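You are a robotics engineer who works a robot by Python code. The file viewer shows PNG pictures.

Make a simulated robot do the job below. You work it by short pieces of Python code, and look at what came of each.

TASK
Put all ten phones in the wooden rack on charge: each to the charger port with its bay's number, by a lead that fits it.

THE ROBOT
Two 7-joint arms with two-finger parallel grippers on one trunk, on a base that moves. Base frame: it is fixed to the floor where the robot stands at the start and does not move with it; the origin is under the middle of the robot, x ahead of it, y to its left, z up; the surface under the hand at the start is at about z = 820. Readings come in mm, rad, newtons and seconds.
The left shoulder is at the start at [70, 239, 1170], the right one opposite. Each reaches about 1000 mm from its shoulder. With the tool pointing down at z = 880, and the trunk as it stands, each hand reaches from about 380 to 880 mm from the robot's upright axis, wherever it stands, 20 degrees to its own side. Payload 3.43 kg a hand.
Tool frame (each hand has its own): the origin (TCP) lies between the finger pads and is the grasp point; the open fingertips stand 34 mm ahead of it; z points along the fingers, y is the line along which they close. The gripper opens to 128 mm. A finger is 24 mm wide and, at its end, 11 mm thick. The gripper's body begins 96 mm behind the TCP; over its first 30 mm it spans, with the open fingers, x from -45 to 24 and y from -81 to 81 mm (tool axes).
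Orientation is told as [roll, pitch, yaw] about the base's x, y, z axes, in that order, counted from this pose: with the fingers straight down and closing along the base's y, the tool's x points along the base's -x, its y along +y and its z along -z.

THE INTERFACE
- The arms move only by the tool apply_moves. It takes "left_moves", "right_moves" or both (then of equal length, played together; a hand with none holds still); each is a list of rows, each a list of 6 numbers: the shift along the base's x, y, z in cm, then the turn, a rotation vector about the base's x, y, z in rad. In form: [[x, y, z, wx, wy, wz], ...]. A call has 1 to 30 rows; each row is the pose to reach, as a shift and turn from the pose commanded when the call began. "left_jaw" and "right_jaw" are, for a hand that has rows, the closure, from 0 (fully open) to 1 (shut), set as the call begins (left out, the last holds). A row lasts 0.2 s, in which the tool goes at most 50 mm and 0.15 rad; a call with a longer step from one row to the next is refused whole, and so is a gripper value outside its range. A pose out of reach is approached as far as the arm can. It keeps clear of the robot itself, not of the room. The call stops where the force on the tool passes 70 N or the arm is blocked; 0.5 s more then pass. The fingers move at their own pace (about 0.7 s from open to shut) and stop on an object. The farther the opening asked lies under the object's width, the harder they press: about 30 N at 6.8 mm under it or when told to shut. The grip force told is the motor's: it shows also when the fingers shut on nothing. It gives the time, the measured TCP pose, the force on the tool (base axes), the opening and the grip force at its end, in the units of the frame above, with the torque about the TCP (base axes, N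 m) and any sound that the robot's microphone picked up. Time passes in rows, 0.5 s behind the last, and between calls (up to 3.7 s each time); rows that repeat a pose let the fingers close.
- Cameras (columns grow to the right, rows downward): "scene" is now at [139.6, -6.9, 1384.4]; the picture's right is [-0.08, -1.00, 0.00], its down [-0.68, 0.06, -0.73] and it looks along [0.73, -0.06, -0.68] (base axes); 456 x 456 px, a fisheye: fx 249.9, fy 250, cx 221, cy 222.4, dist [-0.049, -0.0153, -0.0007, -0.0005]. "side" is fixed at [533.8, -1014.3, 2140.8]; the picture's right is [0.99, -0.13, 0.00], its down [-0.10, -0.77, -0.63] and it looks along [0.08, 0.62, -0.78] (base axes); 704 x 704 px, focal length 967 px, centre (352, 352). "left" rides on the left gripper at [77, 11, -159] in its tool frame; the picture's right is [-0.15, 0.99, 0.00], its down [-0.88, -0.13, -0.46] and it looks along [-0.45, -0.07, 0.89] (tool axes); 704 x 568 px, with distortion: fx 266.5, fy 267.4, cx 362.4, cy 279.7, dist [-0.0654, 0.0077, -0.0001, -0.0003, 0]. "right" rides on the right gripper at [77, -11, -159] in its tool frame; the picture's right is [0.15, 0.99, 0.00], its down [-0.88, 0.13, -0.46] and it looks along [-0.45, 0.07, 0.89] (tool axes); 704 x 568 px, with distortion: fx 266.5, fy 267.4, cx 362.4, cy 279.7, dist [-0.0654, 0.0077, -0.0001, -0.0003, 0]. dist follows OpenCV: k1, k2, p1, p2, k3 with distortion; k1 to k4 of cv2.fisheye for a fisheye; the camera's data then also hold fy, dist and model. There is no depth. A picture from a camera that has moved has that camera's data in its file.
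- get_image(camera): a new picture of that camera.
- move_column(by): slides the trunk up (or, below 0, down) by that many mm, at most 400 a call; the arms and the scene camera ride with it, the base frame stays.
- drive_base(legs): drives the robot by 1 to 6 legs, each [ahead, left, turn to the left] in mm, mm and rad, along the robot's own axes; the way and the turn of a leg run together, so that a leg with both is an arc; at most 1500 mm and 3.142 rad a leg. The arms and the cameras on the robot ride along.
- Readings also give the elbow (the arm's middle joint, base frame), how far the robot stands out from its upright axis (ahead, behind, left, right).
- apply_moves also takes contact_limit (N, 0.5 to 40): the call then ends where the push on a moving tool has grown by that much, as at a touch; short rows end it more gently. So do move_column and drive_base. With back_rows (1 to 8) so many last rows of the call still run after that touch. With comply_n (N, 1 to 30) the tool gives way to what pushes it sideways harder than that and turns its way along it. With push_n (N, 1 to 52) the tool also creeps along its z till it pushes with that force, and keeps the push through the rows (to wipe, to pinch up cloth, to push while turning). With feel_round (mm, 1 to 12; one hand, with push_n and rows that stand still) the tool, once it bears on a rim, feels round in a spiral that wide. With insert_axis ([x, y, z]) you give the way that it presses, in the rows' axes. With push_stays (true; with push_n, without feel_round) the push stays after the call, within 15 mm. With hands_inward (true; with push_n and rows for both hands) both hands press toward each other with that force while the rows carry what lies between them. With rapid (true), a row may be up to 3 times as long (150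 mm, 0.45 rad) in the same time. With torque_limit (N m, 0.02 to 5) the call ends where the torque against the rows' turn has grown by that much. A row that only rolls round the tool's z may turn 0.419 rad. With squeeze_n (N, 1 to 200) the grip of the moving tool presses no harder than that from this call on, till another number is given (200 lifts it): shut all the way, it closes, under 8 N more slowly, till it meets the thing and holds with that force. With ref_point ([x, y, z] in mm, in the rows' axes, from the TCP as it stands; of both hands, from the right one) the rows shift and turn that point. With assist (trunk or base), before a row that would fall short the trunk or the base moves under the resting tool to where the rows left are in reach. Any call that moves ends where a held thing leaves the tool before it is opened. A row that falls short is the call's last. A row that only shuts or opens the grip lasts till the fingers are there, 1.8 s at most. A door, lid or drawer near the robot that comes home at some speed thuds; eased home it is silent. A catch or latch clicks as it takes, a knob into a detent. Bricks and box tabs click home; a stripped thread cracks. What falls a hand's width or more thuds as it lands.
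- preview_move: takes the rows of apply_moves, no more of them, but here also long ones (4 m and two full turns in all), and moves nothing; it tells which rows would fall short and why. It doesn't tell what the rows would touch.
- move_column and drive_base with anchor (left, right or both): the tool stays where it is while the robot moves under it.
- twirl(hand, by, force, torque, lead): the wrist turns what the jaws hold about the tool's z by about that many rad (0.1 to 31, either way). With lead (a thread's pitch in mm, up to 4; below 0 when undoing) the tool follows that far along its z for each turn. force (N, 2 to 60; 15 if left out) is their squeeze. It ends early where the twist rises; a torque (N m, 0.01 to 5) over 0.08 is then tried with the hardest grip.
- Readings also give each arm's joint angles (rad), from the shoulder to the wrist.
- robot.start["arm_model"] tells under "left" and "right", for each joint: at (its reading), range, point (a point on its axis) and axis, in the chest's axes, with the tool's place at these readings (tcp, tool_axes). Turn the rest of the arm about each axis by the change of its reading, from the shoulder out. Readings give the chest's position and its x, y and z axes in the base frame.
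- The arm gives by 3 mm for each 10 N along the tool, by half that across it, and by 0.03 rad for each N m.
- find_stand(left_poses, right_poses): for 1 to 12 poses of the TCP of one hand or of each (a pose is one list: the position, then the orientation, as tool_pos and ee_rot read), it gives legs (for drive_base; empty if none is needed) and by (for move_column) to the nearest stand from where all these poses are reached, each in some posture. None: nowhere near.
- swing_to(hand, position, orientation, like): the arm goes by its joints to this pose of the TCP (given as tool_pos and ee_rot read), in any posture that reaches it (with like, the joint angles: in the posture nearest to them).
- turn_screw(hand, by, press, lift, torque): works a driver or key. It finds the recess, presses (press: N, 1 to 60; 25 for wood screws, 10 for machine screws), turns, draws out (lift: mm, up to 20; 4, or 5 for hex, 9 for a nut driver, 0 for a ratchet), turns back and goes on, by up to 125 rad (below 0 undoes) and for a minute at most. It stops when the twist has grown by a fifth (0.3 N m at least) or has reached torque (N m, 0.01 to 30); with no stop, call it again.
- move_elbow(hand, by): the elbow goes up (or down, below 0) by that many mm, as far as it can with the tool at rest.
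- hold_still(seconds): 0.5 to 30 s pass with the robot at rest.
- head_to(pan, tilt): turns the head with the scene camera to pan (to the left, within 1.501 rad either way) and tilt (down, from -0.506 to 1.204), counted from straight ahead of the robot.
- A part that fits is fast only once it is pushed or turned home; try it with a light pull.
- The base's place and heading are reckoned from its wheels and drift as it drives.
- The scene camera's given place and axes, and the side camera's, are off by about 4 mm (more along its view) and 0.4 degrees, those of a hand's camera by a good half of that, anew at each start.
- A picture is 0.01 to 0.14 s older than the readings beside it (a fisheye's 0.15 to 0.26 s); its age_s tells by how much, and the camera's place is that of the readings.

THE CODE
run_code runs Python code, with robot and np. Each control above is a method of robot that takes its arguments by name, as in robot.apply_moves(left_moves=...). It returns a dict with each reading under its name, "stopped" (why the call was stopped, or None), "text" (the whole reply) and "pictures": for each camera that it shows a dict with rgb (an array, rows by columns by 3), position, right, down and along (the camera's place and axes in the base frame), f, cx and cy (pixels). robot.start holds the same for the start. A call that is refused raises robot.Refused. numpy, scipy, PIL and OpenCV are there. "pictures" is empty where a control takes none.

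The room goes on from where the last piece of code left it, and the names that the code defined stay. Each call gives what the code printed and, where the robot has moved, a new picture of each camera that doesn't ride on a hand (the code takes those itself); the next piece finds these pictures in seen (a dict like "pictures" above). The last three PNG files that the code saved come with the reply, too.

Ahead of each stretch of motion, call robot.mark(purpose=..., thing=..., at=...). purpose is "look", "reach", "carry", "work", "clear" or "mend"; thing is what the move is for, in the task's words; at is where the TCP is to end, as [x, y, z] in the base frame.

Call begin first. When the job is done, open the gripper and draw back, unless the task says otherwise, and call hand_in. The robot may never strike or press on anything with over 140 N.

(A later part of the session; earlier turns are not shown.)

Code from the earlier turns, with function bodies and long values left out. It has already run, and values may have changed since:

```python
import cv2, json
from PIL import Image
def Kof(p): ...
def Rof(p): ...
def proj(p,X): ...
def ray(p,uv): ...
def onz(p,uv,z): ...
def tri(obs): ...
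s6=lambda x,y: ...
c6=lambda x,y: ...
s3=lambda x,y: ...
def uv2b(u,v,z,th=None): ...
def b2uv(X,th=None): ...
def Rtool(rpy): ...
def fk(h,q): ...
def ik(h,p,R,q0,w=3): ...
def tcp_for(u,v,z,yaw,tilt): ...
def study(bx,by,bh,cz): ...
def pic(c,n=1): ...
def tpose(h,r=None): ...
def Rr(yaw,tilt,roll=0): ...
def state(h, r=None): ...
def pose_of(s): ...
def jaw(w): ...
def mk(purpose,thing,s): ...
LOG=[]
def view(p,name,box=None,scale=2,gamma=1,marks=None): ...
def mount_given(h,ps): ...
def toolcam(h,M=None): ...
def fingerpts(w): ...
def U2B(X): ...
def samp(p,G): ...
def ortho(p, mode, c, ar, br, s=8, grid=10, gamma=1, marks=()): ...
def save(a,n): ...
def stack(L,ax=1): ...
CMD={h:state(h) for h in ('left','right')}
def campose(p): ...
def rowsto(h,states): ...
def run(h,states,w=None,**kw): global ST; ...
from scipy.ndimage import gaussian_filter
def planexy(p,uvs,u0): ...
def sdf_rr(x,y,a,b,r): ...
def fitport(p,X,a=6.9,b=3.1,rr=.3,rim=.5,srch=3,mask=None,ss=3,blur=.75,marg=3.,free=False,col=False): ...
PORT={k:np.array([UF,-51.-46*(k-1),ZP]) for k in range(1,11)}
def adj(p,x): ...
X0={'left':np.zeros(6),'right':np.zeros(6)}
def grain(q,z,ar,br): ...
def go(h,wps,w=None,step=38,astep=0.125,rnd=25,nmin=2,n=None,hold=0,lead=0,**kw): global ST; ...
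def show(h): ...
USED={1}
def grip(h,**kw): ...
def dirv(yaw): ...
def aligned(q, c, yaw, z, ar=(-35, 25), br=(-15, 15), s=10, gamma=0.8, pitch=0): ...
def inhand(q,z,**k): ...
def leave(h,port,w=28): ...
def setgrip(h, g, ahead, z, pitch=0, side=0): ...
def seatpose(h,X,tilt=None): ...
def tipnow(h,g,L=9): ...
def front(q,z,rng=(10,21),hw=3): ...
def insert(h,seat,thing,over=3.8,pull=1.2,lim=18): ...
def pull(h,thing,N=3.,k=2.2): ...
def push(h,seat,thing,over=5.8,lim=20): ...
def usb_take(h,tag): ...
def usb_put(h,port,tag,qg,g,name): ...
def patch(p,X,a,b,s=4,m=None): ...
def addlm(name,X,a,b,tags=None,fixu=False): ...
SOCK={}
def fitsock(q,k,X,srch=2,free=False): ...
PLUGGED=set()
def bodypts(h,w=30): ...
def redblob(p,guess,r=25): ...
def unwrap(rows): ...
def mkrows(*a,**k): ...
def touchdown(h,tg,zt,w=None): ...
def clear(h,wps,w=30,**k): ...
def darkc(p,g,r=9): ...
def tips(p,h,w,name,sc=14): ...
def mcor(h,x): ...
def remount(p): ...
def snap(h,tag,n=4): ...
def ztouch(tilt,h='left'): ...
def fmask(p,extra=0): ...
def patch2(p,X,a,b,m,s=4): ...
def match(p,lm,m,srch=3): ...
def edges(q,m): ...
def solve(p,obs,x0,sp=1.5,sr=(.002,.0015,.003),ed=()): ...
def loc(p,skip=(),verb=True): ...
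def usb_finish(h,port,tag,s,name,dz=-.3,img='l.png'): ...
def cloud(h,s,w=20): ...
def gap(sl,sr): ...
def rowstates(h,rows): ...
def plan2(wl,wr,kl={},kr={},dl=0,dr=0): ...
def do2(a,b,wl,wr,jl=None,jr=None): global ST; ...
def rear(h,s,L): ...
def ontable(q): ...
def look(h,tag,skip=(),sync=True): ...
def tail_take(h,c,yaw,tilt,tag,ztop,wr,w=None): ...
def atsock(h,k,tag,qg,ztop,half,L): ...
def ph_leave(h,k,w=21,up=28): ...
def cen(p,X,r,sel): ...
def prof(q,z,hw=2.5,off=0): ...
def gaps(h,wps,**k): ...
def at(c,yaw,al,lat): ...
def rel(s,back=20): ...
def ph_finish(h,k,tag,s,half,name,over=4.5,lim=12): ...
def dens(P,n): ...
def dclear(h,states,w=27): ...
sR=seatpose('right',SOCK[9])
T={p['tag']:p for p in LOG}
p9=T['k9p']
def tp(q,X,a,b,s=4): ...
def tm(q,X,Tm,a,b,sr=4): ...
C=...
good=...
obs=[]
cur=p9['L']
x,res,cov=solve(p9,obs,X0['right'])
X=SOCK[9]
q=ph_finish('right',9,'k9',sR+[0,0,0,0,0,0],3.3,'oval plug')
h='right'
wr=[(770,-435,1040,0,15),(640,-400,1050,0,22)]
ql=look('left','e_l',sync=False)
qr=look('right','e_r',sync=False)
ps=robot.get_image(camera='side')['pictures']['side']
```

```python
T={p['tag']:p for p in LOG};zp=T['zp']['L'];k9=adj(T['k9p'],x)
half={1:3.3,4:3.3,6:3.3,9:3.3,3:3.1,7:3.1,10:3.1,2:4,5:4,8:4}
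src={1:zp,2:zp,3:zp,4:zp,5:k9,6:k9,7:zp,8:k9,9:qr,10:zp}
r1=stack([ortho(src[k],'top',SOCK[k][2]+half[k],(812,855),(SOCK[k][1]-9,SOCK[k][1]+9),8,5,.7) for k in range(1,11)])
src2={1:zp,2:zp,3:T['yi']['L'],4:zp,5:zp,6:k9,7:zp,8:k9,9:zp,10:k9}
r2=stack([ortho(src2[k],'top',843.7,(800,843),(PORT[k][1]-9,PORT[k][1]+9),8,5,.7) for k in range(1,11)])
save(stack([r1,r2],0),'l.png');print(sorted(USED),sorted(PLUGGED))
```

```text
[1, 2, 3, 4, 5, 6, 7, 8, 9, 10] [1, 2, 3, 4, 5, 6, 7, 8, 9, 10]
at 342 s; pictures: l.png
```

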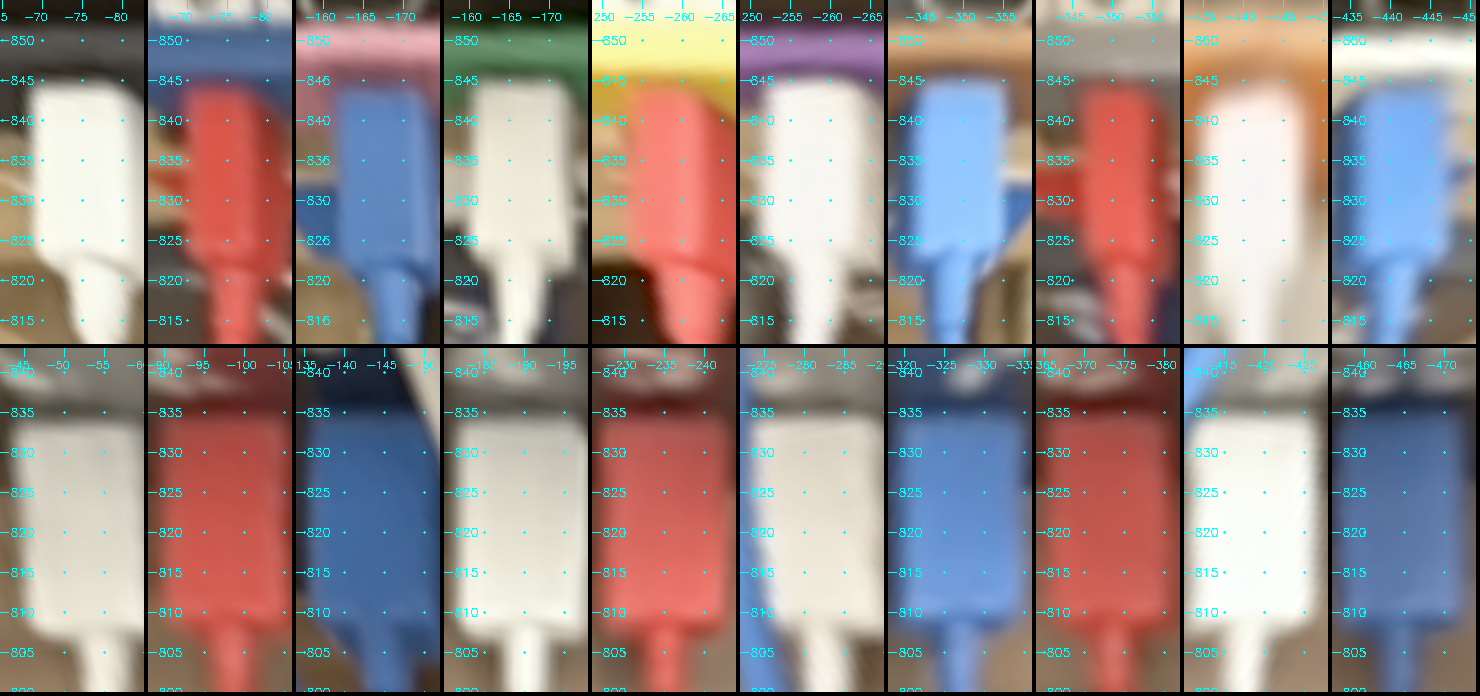

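Request:
hand_in()

```text
Handed in.
```

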